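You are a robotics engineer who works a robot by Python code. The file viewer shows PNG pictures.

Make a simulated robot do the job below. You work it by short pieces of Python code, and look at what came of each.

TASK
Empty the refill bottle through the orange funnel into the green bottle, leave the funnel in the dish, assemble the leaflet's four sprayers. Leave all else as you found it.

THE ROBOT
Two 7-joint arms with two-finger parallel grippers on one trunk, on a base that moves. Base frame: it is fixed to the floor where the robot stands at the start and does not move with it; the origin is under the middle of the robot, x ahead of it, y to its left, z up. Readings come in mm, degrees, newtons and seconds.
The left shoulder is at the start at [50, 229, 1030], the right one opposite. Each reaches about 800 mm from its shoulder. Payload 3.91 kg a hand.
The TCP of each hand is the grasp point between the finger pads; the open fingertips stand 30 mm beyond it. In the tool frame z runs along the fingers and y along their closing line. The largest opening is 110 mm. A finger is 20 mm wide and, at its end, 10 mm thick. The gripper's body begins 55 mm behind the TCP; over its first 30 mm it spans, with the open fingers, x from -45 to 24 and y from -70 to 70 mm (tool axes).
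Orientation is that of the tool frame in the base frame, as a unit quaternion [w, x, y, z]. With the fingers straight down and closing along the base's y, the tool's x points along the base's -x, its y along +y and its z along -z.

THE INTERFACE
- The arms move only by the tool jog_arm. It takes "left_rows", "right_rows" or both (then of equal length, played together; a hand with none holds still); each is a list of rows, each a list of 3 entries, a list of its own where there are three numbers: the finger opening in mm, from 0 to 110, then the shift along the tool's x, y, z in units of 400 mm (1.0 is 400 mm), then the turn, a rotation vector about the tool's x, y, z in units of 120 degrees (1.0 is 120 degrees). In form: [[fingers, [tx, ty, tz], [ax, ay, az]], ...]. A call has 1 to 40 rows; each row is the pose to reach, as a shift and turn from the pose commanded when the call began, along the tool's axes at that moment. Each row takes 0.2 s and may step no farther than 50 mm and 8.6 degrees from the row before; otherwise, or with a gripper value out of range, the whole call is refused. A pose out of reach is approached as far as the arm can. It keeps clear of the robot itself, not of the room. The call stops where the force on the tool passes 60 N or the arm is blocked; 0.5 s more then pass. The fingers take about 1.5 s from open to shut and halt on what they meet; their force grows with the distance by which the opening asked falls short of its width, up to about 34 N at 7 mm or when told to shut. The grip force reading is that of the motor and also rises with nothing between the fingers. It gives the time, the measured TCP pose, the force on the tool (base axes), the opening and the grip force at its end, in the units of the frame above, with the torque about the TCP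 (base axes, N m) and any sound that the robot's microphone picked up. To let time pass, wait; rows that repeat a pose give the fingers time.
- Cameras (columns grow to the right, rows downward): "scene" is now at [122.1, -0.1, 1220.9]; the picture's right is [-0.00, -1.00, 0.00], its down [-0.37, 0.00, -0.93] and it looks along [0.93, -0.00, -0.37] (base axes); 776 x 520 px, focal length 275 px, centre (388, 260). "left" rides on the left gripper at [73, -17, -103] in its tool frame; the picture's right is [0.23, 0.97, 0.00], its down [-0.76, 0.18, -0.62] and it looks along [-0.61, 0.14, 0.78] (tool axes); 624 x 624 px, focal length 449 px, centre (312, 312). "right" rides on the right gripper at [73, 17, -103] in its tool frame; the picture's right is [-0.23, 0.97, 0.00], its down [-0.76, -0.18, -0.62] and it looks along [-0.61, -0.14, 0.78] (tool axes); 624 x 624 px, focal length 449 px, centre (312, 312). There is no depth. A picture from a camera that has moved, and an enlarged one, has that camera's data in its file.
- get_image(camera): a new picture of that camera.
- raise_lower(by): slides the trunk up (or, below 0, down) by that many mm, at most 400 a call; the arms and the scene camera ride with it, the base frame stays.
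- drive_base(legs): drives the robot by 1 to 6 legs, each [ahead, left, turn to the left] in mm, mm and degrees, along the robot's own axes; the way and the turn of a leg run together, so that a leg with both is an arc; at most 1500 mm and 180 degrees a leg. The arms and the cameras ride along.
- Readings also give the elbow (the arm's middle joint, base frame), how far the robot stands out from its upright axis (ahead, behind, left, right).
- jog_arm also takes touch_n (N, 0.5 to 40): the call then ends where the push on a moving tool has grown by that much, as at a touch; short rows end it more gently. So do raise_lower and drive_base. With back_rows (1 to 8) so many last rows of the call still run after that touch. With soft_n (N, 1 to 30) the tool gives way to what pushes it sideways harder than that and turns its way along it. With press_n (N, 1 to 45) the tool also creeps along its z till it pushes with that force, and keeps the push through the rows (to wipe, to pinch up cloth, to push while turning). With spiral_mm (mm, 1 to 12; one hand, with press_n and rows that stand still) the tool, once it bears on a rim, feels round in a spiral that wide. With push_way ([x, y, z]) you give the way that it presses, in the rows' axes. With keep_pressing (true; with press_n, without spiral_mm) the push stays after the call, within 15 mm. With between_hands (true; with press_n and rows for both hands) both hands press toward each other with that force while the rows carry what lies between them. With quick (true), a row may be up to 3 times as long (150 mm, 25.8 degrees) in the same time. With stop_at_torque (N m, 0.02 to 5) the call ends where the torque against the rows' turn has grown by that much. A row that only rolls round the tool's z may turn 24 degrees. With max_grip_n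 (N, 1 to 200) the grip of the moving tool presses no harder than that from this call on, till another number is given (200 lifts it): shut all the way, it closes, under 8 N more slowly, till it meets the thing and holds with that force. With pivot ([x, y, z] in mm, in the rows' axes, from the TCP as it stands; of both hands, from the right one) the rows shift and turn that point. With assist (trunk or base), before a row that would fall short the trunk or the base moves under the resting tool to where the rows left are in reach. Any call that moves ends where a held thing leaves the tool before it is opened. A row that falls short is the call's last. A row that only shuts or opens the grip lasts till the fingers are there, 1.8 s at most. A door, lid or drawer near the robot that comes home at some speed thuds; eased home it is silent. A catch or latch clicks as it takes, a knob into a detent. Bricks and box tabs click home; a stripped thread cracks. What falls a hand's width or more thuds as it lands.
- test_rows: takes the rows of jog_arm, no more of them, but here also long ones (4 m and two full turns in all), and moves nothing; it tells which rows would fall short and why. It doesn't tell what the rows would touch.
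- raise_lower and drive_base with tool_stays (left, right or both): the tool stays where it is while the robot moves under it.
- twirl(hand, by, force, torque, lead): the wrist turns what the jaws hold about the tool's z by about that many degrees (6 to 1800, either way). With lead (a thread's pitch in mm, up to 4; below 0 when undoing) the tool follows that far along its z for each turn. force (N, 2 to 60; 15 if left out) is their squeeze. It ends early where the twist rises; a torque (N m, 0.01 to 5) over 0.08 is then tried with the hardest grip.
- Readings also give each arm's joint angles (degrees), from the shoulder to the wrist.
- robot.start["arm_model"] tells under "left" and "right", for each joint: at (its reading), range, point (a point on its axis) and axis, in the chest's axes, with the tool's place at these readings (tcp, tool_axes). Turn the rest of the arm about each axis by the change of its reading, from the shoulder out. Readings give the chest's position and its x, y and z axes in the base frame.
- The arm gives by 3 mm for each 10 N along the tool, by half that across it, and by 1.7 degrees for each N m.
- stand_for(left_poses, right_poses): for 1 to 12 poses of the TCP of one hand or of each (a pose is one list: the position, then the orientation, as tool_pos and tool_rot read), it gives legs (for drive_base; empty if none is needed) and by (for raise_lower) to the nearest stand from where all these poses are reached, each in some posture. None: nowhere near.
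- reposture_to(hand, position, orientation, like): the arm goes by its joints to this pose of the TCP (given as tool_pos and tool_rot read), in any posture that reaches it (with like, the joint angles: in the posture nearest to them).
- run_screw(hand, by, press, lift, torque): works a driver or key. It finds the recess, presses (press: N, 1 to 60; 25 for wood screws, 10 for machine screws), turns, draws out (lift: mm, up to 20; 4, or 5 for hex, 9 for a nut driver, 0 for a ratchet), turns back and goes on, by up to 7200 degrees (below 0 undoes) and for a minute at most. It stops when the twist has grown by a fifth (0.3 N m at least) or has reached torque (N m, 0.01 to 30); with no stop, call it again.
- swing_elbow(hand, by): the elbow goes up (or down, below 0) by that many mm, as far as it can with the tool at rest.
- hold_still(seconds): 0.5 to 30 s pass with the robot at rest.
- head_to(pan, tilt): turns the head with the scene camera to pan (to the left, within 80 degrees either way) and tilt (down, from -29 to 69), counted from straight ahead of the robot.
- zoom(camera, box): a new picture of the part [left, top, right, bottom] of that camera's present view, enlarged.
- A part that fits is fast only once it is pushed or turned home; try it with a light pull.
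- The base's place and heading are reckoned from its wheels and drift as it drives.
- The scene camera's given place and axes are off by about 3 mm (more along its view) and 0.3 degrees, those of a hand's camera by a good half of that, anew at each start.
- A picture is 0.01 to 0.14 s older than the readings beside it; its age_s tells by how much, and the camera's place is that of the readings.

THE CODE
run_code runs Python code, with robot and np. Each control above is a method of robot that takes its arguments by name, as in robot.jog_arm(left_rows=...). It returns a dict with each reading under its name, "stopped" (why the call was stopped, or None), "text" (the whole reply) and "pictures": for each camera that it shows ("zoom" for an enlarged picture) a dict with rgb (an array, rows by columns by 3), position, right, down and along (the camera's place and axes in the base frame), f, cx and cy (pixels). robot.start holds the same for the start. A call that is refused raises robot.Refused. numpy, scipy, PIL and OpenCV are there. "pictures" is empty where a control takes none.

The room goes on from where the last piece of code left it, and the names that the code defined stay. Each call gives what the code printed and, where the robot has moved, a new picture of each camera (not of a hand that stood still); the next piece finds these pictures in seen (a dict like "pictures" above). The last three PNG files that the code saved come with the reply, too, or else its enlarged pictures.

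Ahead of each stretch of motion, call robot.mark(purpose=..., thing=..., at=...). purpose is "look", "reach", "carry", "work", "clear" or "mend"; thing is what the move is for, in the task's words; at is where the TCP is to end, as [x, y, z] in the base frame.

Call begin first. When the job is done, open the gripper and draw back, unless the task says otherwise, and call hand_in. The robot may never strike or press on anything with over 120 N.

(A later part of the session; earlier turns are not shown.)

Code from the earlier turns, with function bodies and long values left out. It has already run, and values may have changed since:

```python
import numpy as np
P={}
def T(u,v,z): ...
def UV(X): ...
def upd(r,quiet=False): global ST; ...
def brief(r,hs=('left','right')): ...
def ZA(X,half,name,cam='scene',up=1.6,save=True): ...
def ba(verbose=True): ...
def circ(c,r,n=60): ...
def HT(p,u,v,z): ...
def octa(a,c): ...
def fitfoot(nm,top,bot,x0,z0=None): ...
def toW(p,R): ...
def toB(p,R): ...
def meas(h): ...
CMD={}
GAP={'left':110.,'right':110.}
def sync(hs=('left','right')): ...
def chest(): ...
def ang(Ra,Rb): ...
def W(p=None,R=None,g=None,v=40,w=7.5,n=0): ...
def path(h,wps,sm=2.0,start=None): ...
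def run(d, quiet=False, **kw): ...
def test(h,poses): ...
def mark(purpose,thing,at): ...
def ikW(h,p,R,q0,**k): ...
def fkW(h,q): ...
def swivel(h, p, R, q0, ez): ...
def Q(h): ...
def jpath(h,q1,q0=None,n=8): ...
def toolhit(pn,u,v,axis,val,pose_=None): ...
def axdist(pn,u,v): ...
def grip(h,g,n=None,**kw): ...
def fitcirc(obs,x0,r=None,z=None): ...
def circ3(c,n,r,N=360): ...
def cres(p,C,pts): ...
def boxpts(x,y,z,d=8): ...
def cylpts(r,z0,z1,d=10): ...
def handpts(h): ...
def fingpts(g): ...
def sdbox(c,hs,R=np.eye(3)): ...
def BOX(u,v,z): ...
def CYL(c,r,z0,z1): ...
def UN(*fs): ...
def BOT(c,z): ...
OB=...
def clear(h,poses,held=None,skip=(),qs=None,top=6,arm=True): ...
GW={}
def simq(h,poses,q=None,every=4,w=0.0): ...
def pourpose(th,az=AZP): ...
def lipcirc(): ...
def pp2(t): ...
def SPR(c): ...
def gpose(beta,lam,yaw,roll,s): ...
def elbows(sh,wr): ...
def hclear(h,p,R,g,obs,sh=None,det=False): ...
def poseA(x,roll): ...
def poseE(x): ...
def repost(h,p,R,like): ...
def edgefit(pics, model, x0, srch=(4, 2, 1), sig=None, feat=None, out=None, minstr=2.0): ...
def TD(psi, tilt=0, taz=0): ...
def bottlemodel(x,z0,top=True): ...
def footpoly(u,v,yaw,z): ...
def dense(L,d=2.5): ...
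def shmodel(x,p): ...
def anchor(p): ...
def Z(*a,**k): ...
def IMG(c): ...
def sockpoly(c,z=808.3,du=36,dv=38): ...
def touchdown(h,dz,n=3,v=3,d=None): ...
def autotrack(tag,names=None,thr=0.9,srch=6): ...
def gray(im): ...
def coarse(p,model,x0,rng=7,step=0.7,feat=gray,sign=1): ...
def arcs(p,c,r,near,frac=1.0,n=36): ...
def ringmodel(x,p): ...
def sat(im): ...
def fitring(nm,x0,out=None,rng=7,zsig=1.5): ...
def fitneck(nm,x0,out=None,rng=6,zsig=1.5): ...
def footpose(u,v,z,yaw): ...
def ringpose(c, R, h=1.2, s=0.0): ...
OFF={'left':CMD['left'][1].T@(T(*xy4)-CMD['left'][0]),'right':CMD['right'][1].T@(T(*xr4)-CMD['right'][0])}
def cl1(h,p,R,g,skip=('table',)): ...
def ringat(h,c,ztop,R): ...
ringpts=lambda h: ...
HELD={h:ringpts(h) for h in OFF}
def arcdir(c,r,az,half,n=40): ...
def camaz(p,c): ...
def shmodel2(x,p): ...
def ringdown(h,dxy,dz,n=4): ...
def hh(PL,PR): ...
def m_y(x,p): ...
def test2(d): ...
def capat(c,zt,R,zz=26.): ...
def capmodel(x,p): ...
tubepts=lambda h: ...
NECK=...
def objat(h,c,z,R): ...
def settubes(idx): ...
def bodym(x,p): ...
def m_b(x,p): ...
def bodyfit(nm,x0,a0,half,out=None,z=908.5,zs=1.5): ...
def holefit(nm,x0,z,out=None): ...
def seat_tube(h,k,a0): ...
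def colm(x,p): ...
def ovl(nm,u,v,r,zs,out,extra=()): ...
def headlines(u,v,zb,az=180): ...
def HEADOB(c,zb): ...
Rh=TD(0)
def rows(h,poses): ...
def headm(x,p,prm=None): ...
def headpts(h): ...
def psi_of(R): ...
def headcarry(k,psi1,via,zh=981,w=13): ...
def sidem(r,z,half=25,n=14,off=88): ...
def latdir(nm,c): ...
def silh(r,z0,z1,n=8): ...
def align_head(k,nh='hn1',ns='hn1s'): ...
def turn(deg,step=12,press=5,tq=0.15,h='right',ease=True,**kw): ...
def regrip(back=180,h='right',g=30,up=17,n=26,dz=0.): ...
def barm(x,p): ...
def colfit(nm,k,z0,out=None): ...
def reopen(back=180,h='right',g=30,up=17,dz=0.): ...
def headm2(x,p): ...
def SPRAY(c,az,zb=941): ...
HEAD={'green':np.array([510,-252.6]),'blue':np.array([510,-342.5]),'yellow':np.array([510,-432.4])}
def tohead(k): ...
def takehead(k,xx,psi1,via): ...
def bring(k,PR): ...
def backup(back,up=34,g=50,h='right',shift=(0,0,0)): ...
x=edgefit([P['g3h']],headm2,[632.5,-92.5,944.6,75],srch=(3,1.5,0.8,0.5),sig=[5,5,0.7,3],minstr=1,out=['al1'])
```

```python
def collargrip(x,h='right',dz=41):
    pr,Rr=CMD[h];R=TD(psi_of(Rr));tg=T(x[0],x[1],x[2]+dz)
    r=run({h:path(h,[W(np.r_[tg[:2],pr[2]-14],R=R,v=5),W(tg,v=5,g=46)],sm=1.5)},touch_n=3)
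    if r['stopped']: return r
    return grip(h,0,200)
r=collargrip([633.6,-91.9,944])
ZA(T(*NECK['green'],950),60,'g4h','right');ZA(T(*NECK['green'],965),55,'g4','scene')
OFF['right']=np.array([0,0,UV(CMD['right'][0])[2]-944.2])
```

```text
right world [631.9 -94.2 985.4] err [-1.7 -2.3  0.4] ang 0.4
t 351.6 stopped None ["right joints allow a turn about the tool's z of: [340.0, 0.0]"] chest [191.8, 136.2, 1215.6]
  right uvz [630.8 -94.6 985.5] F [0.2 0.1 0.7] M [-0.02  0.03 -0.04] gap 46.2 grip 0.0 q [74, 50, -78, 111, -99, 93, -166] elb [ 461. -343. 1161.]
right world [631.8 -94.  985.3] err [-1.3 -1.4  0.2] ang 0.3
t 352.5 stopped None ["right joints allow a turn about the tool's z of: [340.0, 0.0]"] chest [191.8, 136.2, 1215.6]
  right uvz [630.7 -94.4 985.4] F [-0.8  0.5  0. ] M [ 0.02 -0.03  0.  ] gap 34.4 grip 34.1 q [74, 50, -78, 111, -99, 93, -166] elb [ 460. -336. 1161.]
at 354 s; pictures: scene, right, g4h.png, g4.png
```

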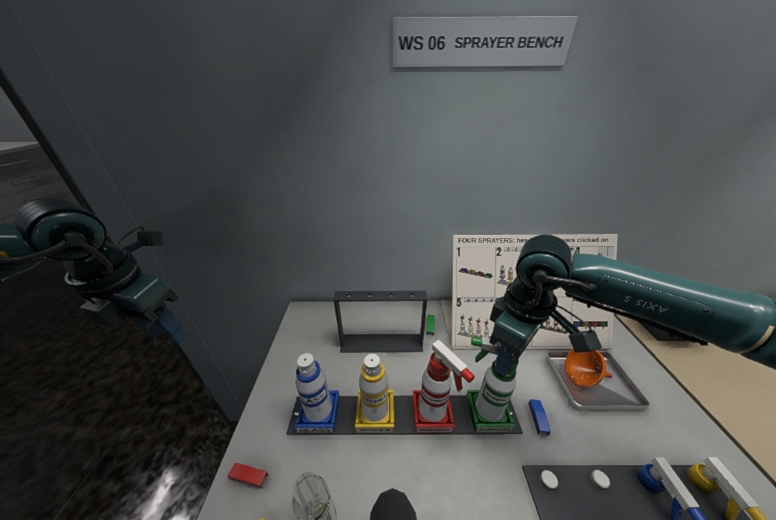

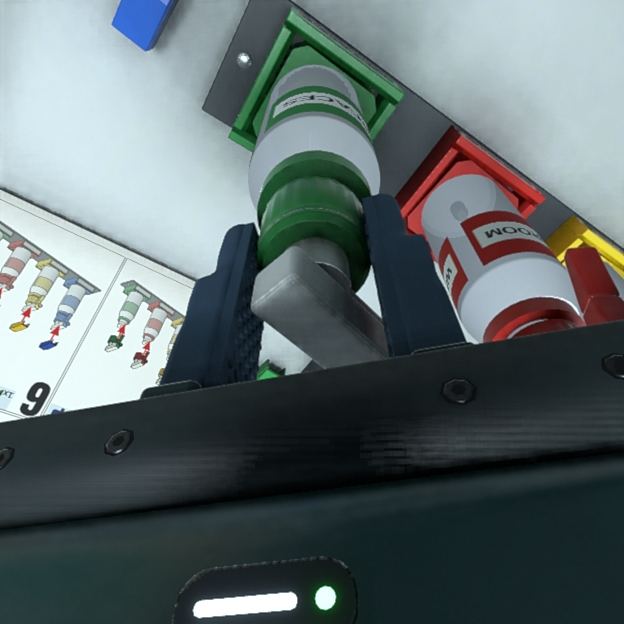

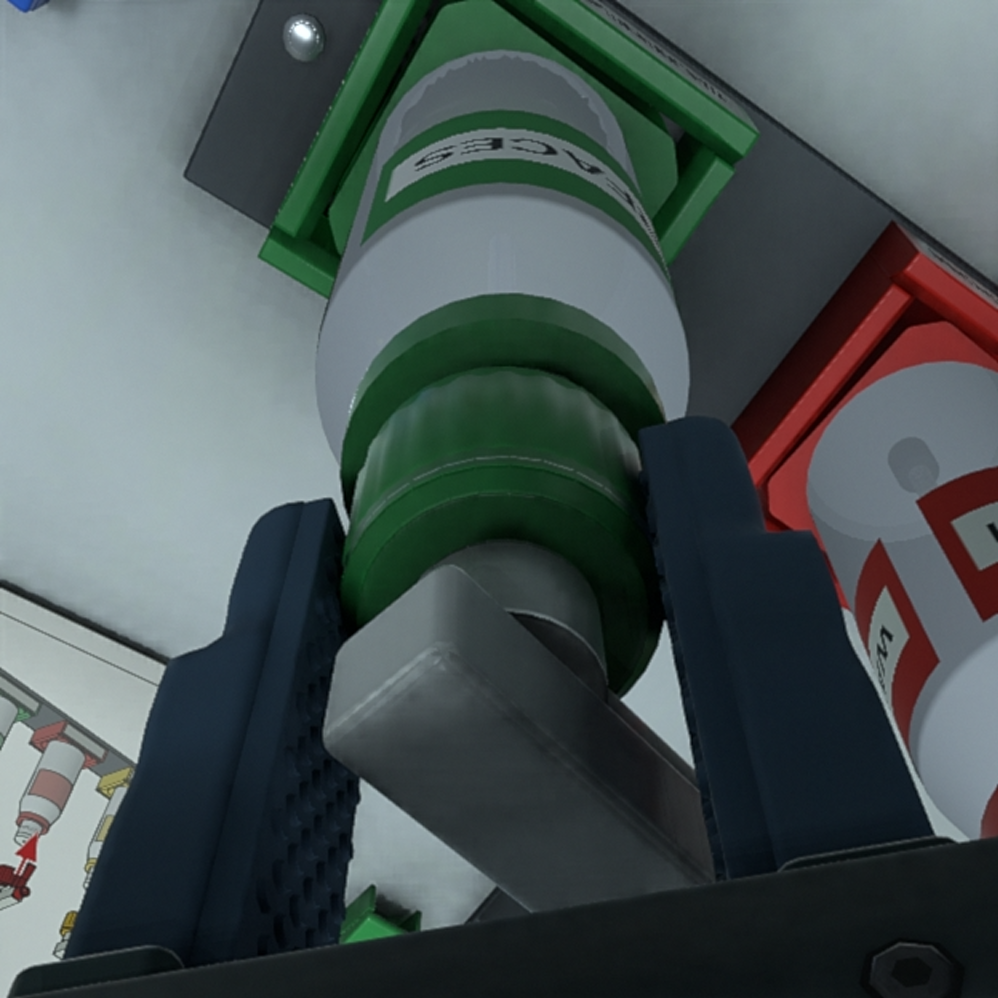

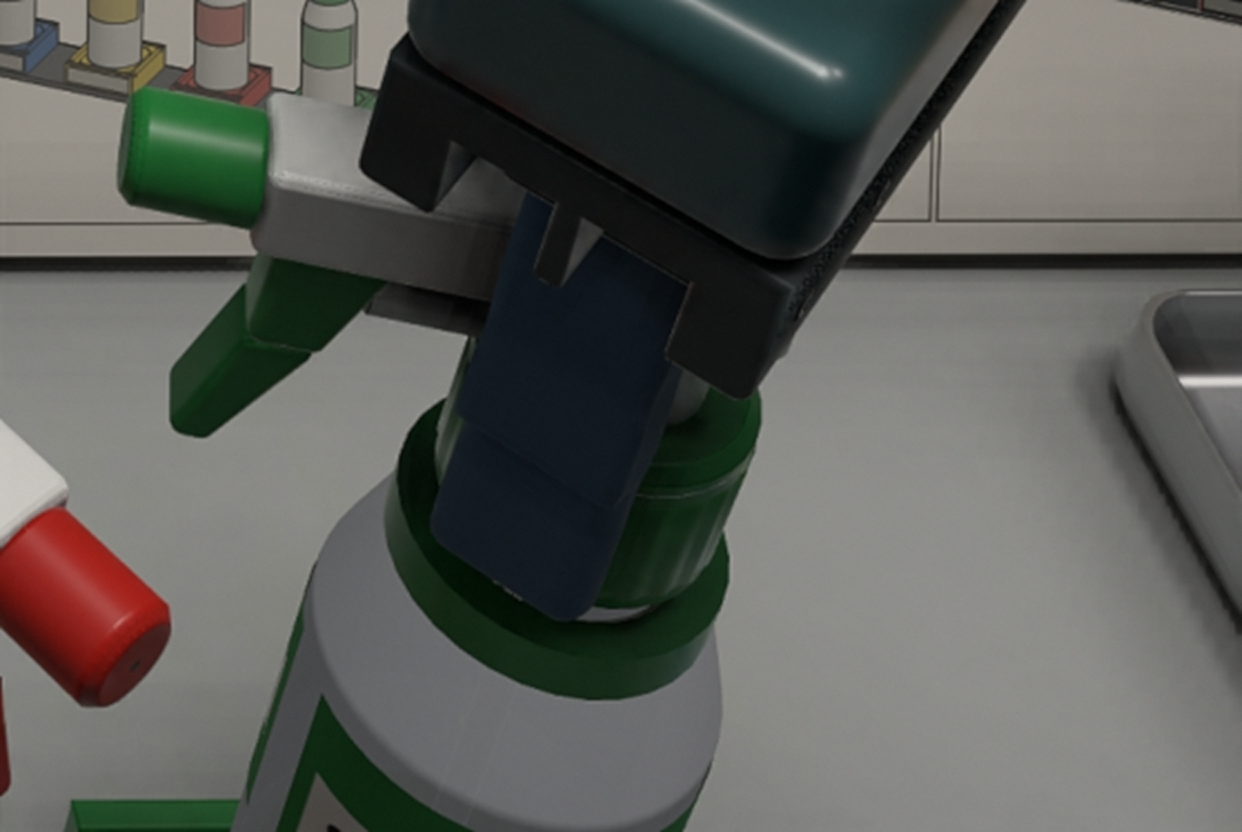

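```python
def collarfit(nm,c0,zb):
    colb=lambda x,p:[arcdir(T(x[0],x[1],zb),17.8,camaz(p,T(c0[0],c0[1],zb)),55,36)]
    ch=edgefit([P[nm]],colb,c0,srch=(2.0,1.0,0.6),minstr=1)
    bh=edgefit([P[nm]],sidem(27.4,909),c0,srch=(2.5,1.0,0.6),minstr=1)
    c=(ch+bh)/2;o=meas('right')[1].T@(T(c[0],c[1],zb)-meas('right')[0]);print('axis in tool',o.round(2));return o
o=collarfit('g4h',[633.5,-92.3],943.8);OFF['right']=o
```

```text
fit [633.99 -91.81] n 35 inl 0.97
fit [633.84 -91.78] n 23 inl 1.00
axis in tool [-3.25 -0.07 41.51]
at 356 s; pictures: none, as the robot has not moved
```

```python
def turnto(a,tq,press=4,h='right',pv=None):
    rws=[[0.,[0,0,0],[0,0,float(x/120)]] for x in a]
    k=dict(stop_at_torque=tq)
    if press: k['press_n']=press
    if pv is not None: k['pivot']=[float(pv[0]),float(pv[1]),0.]
    ps0=psi_of(meas(h)[1])
    r=robot.jog_arm(**{h+'_rows':rws},**k);upd(r,True);CMD[h]=meas(h)
    c=UV(CMD[h][0]+CMD[h][1]@OFF[h]);print('turned %.1f psi %.1f collar'%((ps0-psi_of(CMD[h][1]))%360,psi_of(CMD[h][1])),c.round(2));brief(r,[h])
    print([l for l in r['text'].split('\n')[20:] if not l.startswith(('trunk','robot x','stands','chest','head pan'))]);return r
a=np.r_[6,np.arange(18,191,12),np.arange(192,282,4)];print(len(a),a[-1])
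mark('work','green head',CMD['right'][0]-[0,0,2])
r=turnto(a,0.35,pv=OFF['right'])
ZA(T(*NECK['green'],950),60,'g5h','right');ZA(T(*NECK['green'],965),55,'g5','scene')
```

```text
39 280
turned 252.2 psi -27.1 collar [632.74 -92.69 941.34]
t 363.4 stopped stopped in row 34 (right hand): the torque grew by the amount asked; the commanded pose is now the measured one ["right joints allow a turn about the tool's z of: [90.0, -250.0]", 'stopped in row 34 (right hand): the torque grew by the amount asked; the commanded pose is now the measured one'] chest [191.8, 136.2, 1215.5]
  right uvz [634.3 -94.3 982.6] F [0.8 0.4 0. ] M [-0.   -0.04 -0.03] gap 34.4 grip 34.0 q [61, 47, -62, 110, -106, 103, 84] elb [ 460. -328. 1117.]
['stopped in row 34 (right hand): the torque grew by the amount asked; the commanded pose is now the measured one']
at 365 s; pictures: scene, right, g5h.png, g5.png
```

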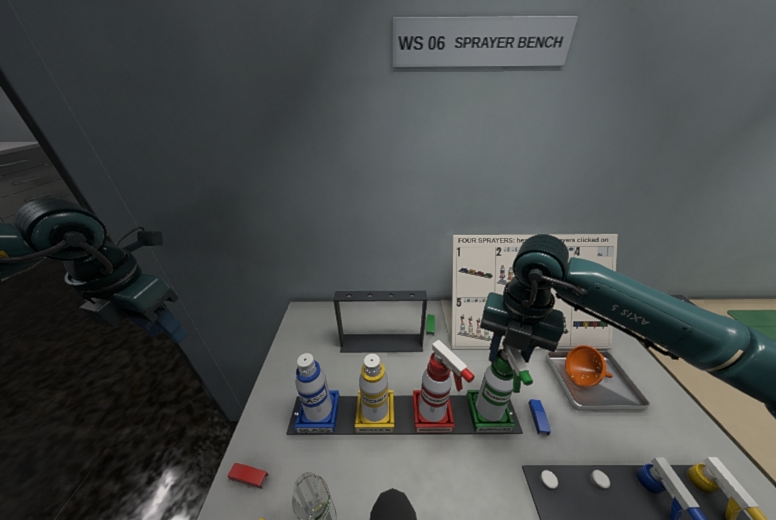

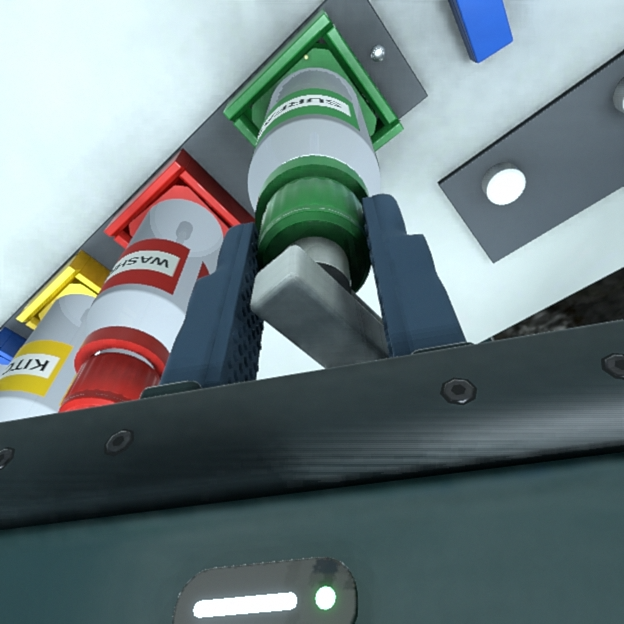

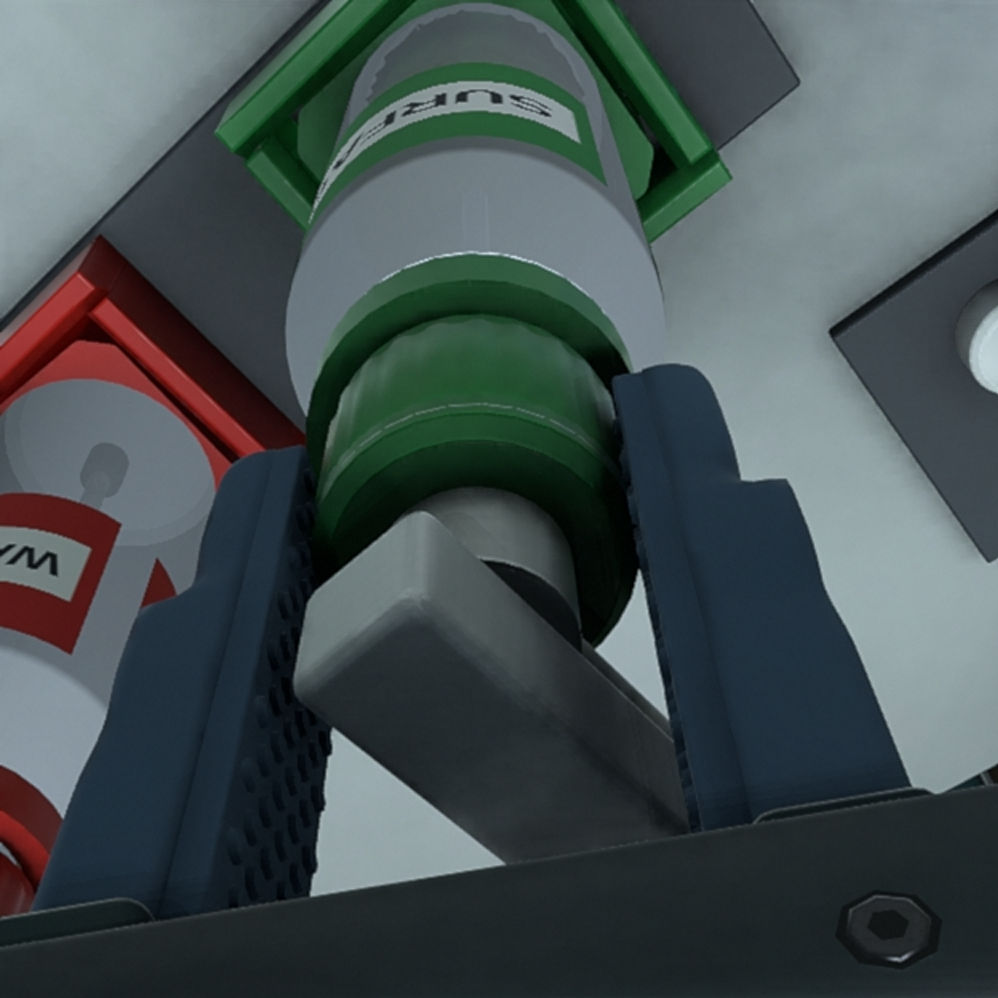

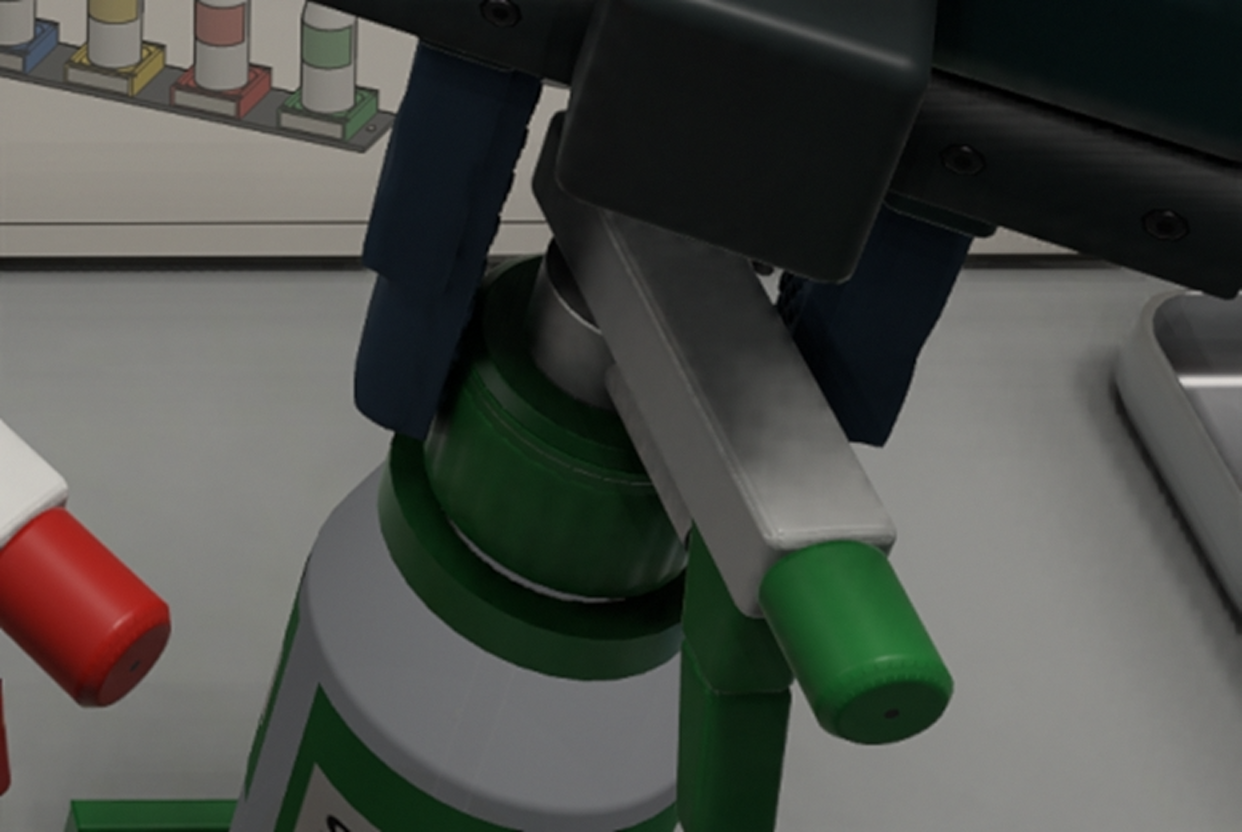

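```python
r=turnto(np.arange(1.5,19,1.5),0.5,press=0,pv=OFF['right'])
```

```text
turned 2.2 psi -29.3 collar [631.65 -91.87 941.25]
t 368.0 stopped stopped in row 4 (right hand): the torque grew by the amount asked; the commanded pose is now the measured one ["right joints allow a turn about the tool's z of: [90.0, -260.0]", 'stopped in row 4 (right hand): the torque grew by the amount asked; the commanded pose is now the measured one'] chest [191.8, 136.2, 1215.6]
  right uvz [633.8 -94.4 982.6] F [-1.3  0.1 -0.9] M [0.   0.   0.01] gap 34.4 grip 34.2 q [61, 47, -62, 110, -106, 103, 86] elb [ 460. -328. 1117.]
['stopped in row 4 (right hand): the torque grew by the amount asked; the commanded pose is now the measured one']
at 368 s; pictures: scene
```

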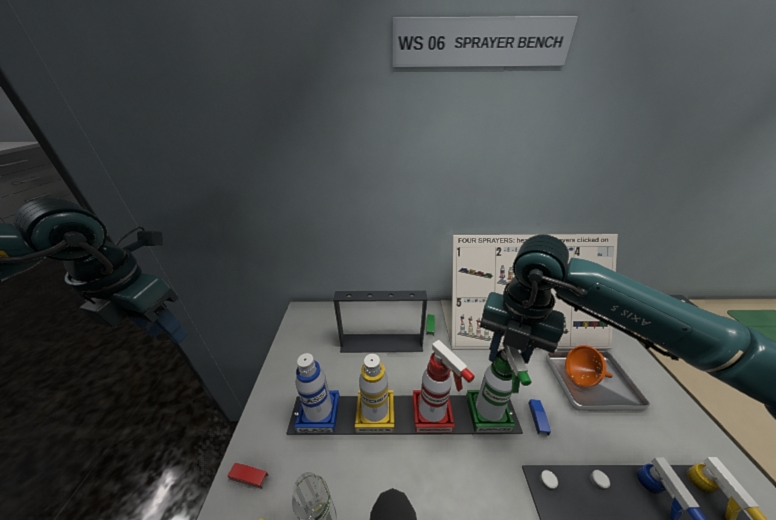

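```python
OB['green']=SPRAY((632.5,-92.5),-179)
def tohead2(k,via):
    pr,Rr=CMD['right'];ph=T(*HEAD[k],859)
    return path('right',[W(pr+[0,0,12],v=12),W(pr+[0,0,76],v=30)]+[W(T(*x),R=TD(5),v=42) for x in via]+[W(T(515,HEAD[k][1]+5,960),R=Rh,v=40),W(ph+[0,0,30],g=34,v=28)],sm=2.5)
mark('clear','green head',CMD['right'][0]+[0,0,76])
grip('right',48)
PR=tohead2('blue',[(550,-270,1055)]);print(len(PR),HEAD,psi_of(Rh))
clear('right',PR[5:]);test('right',PR)
```

```text
right world [634.8 -93.2 982.8] err [0. 0. 0.] ang 0.0
t 368.9 stopped None ["right joints allow a turn about the tool's z of: [90.0, -260.0]"] chest [191.8, 136.2, 1215.6]
  right uvz [633.8 -94.4 982.6] F [ 0.9 -0.1  0. ] M [-0.02 -0.03 -0.04] gap 48.5 grip 0.2 q [61, 47, -62, 110, -106, 103, 86] elb [ 460. -328. 1117.]
16 {'green': array([ 510. , -252.6]), 'blue': array([ 510. , -342.5]), 'yellow': array([ 510. , -432.4])} -7.39004323858243e-15
clear: [(19, 'fing-hblue', 10), (33, 'fing-green', 0), (59, 'fing-hyellow', 10), (80, 'fing-table', 10), (102, 'hand-hblue', 10), (104, 'fing-red', 0)] q end [ 40.  94. -70. 114. -99.  62.  22.]
test: every row is in reach
at 369 s; pictures: scene, right
```

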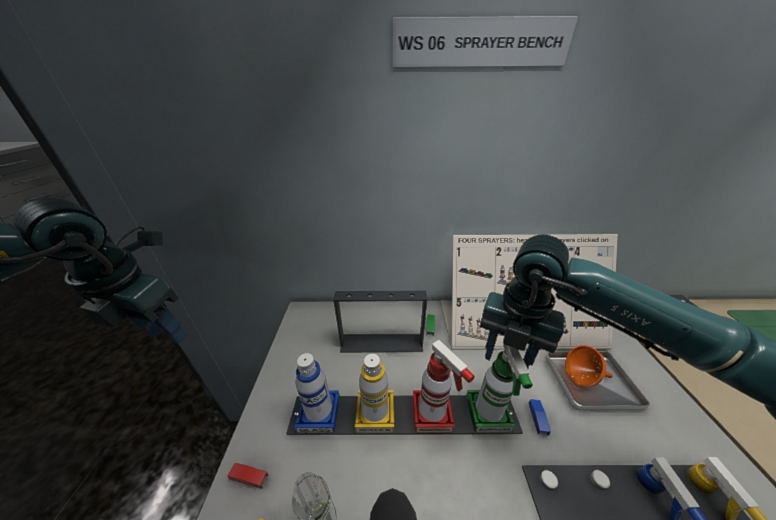

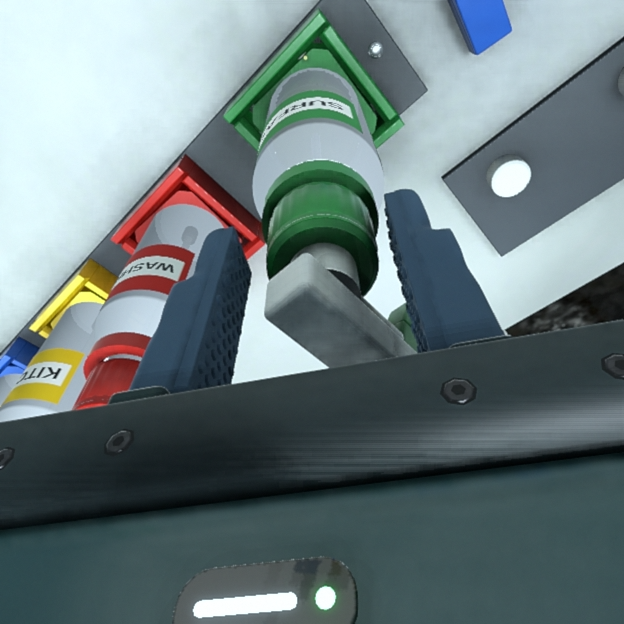

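```python
for p_,R_,g_ in PR[:7]: print(UV(p_).round(0),round(psi_of(R_)))
ok=all(np.linalg.norm((p_-PR[0][0])[:2])<4 or p_[2]>1038 for p_,R_,g_ in PR[:7])
if ok:
    mark('reach','blue head',PR[-1][0]);k='blue'
    r=run({'right':PR})
    ZA(T(*HEAD[k]-[15,0],820),55,'hd1','right'); xx=edgefit([P['hd1']],headm,[*HEAD[k],784,0],srch=(2.5,1.2,0.5),sig=[5,5,0.7,3],minstr=1,out=['al1'])
```

```text
[635. -93. 985.] -29
[635. -93. 996.] -29
[ 635.  -93. 1018.] -29
[ 632.  -99. 1042.] -28
[ 622. -119. 1055.] -24
[ 606. -153. 1057.] -18
[ 588. -191. 1057.] -10
right world [ 510.7 -343.4  888. ] err [ 0.7 -0.9 -1. ] ang 0.2
t 373.1 stopped None ["right joints allow a turn about the tool's z of: [150.0, -190.0]"] chest [191.8, 136.2, 1215.2]
  right uvz [ 510.9 -344.3  887.8] F [-0.2 -0.5 -0.6] M [-0.01 -0.01  0.02] gap 34.0 grip 0.0 q [51, 94, -80, 113, -100, 63, 22] elb [ 260. -426. 1217.]
fit [ 508.66 -343.1   784.13   -0.14] n 71 inl 0.92
at 373 s; pictures: scene, right, hd1.png, al1.png
```

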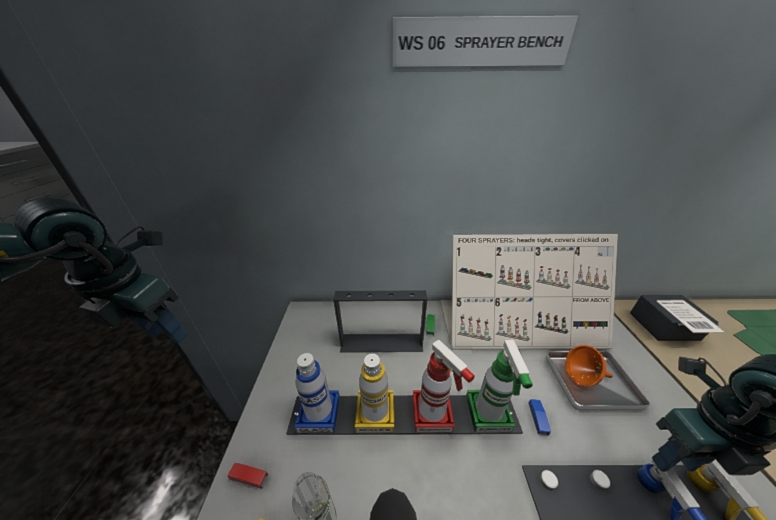

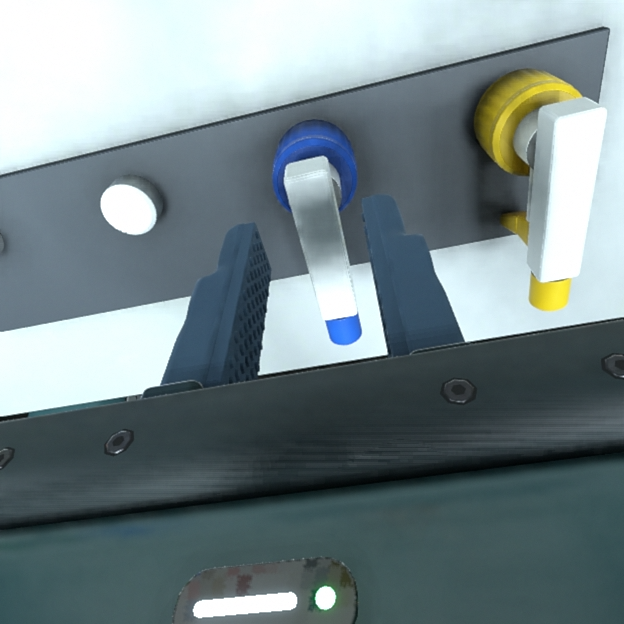

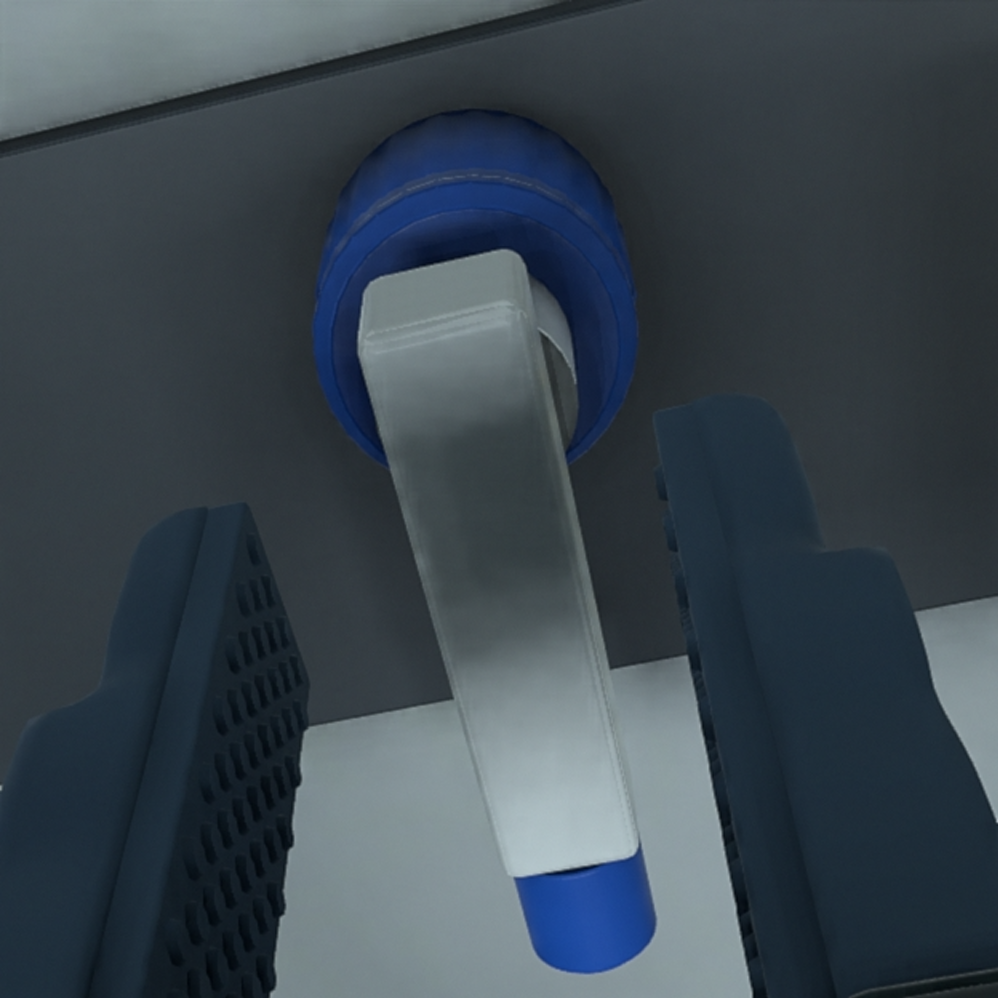

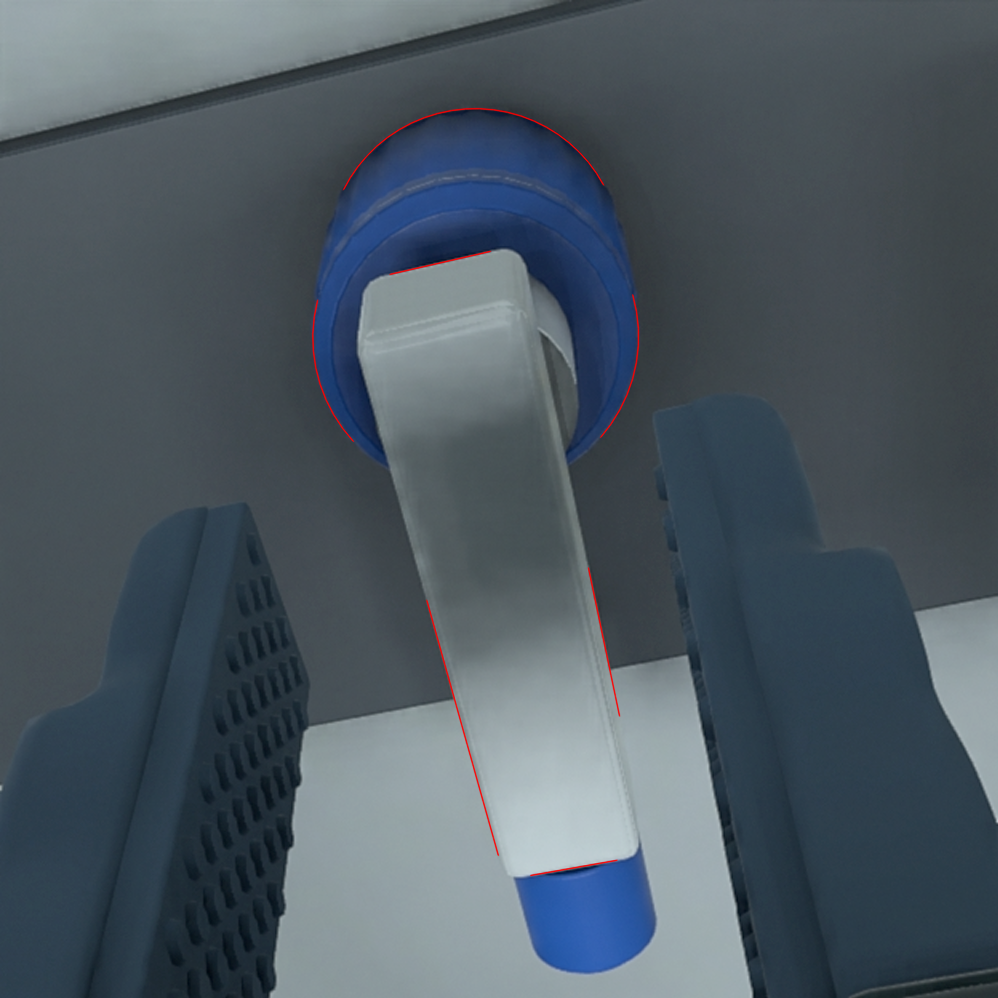

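```python
PR=takehead('blue',xx,194,[(555,-175,1102),(605,130,1102)])
```

```text
right world [ 508.4 -342.6  860.5] err [-0.3  0.5  0.4] ang 0.2
t 375.6 stopped None ["right joints allow a turn about the tool's z of: [140.0, -190.0]"] chest [191.8, 136.2, 1215.2]
  right uvz [ 507.9 -343.7  861.3] F [0.  0.  1.2] M [-0.01 -0.03  0.04] gap 28.3 grip 0.1 q [48, 91, -82, 111, -102, 59, 23] elb [ 269. -424. 1209.]
fit [ 508.83 -343.95  782.68    0.04] n 66 inl 0.91
tcp-head [-0.25  0.99 77.57]
right world [ 508.5 -342.6  860.7] err [-0.1  0.3  0.5] ang 0.2
t 377.9 stopped None ["right joints allow a turn about the tool's z of: [140.0, -190.0]"] chest [191.8, 136.2, 1215.2]
  right uvz [ 508.  -343.7  861.5] F [ 1.1 -0.6  0.2] M [-0.02  0.   -0.02] gap 14.8 grip 30.4 q [48, 91, -82, 111, -102, 59, 23] elb [ 269. -424. 1209.]
fit [ 508.63 -343.25  782.77   -0.19] n 56 inl 0.84
[ 0.16  0.47 77.63]
26
clear: [(14, 'held-blue', 25), (25, 'held-green', 12), (25, 'held-red', 14), (51, 'held-yellow', 20), (55, 'held-hyellow', 0), (59, 'fing-hyellow', 0)] q end [  86.  -14.  -78.   66. -100.  101. -116.]
test: every row is in reach
at 380 s; pictures: scene, right, hd2.png, hd3.png
```

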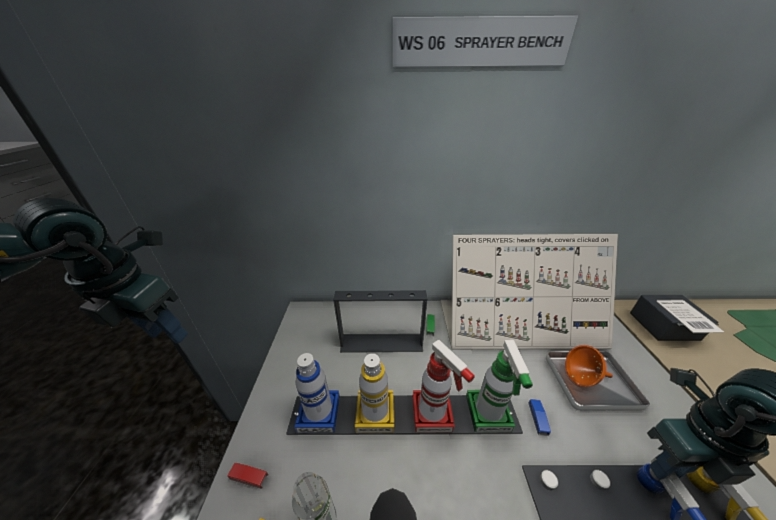

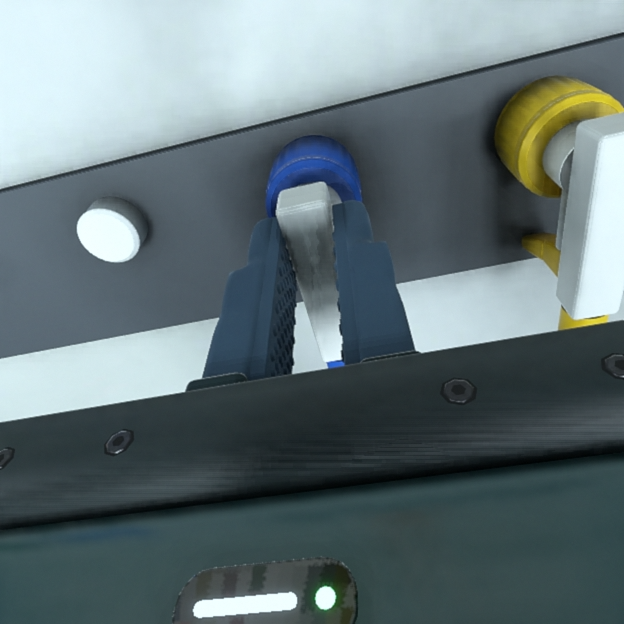

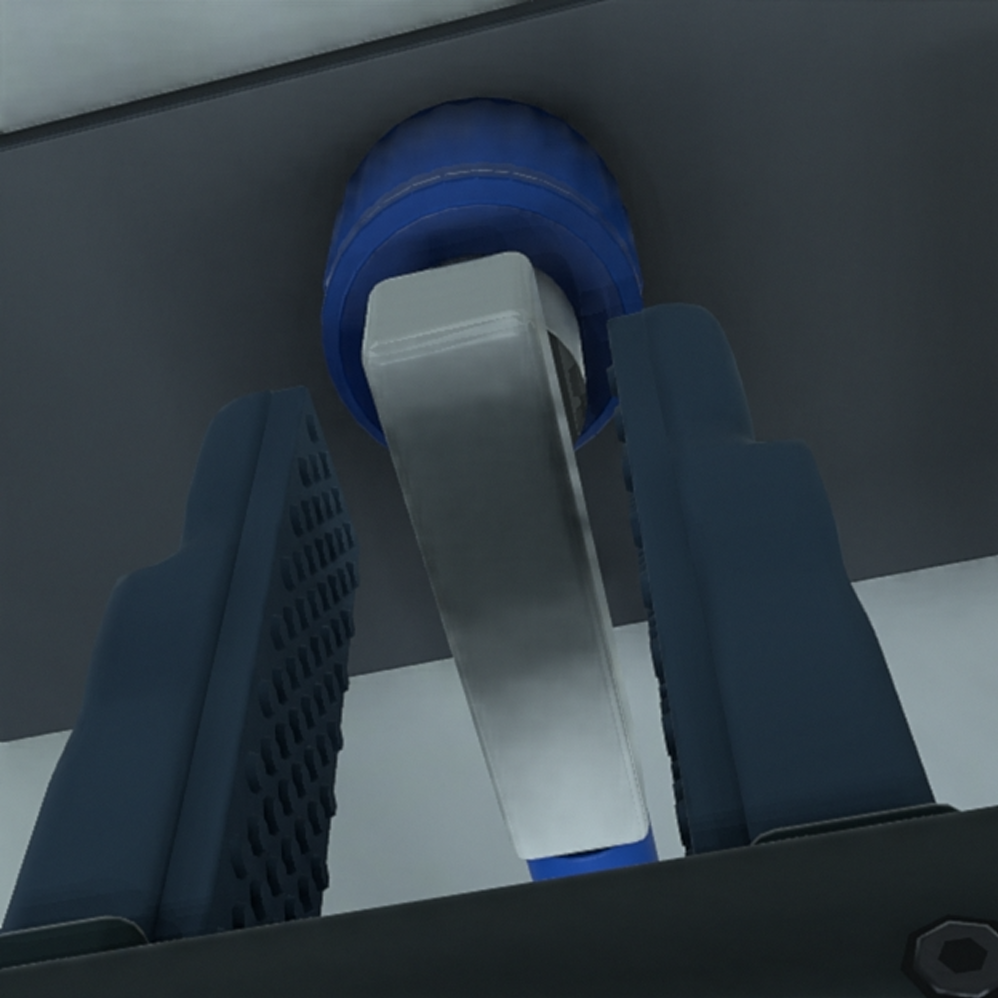

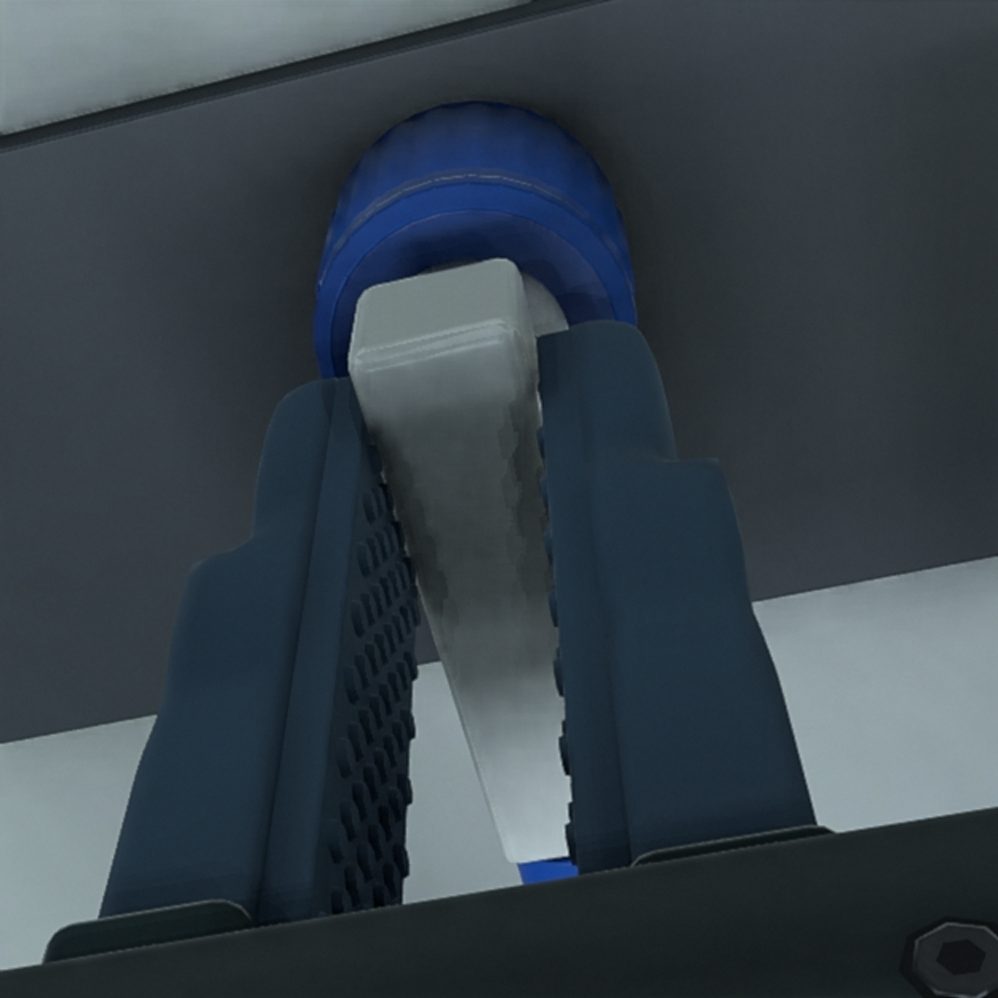

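```python
OFF['right'][2]=76.8
d=bring('blue',PR)
```

```text
right world [ 631.9  266.2 1059.6] err [-0.1  1.4  1. ] ang 0.3
t 385.3 stopped None ["right joints allow a turn about the tool's z of: [290.0, -50.0]"] chest [191.5, 137.3, 1218.9]
  right uvz [ 629.3  265.8 1059.4] F [-0.1  0.5 -0.7] M [-0.01  0.01  0.  ] gap 14.8 grip 30.5 q [90, -13, -84, 66, -92, 95, -115] elb [ 552.  -26. 1224.]
[631.88 265.64 982.13] -166.03124802422985
fit [631.5 265.4] n 35 inl 0.94
fit [635.6  264.55] n 26 inl 0.92
fit [630.44 266.06] n 35 inl 1.00
fit [634.07 265.22] n 40 inl 0.93
hand d [ 4.1  -0.85] scene d [ 3.63 -0.84] => [ 3.77 -0.82] res [-0.04  0.05  0.1  -0.04]
at 386 s; pictures: scene, right, hn1s.png, al1.png, al2.png
```

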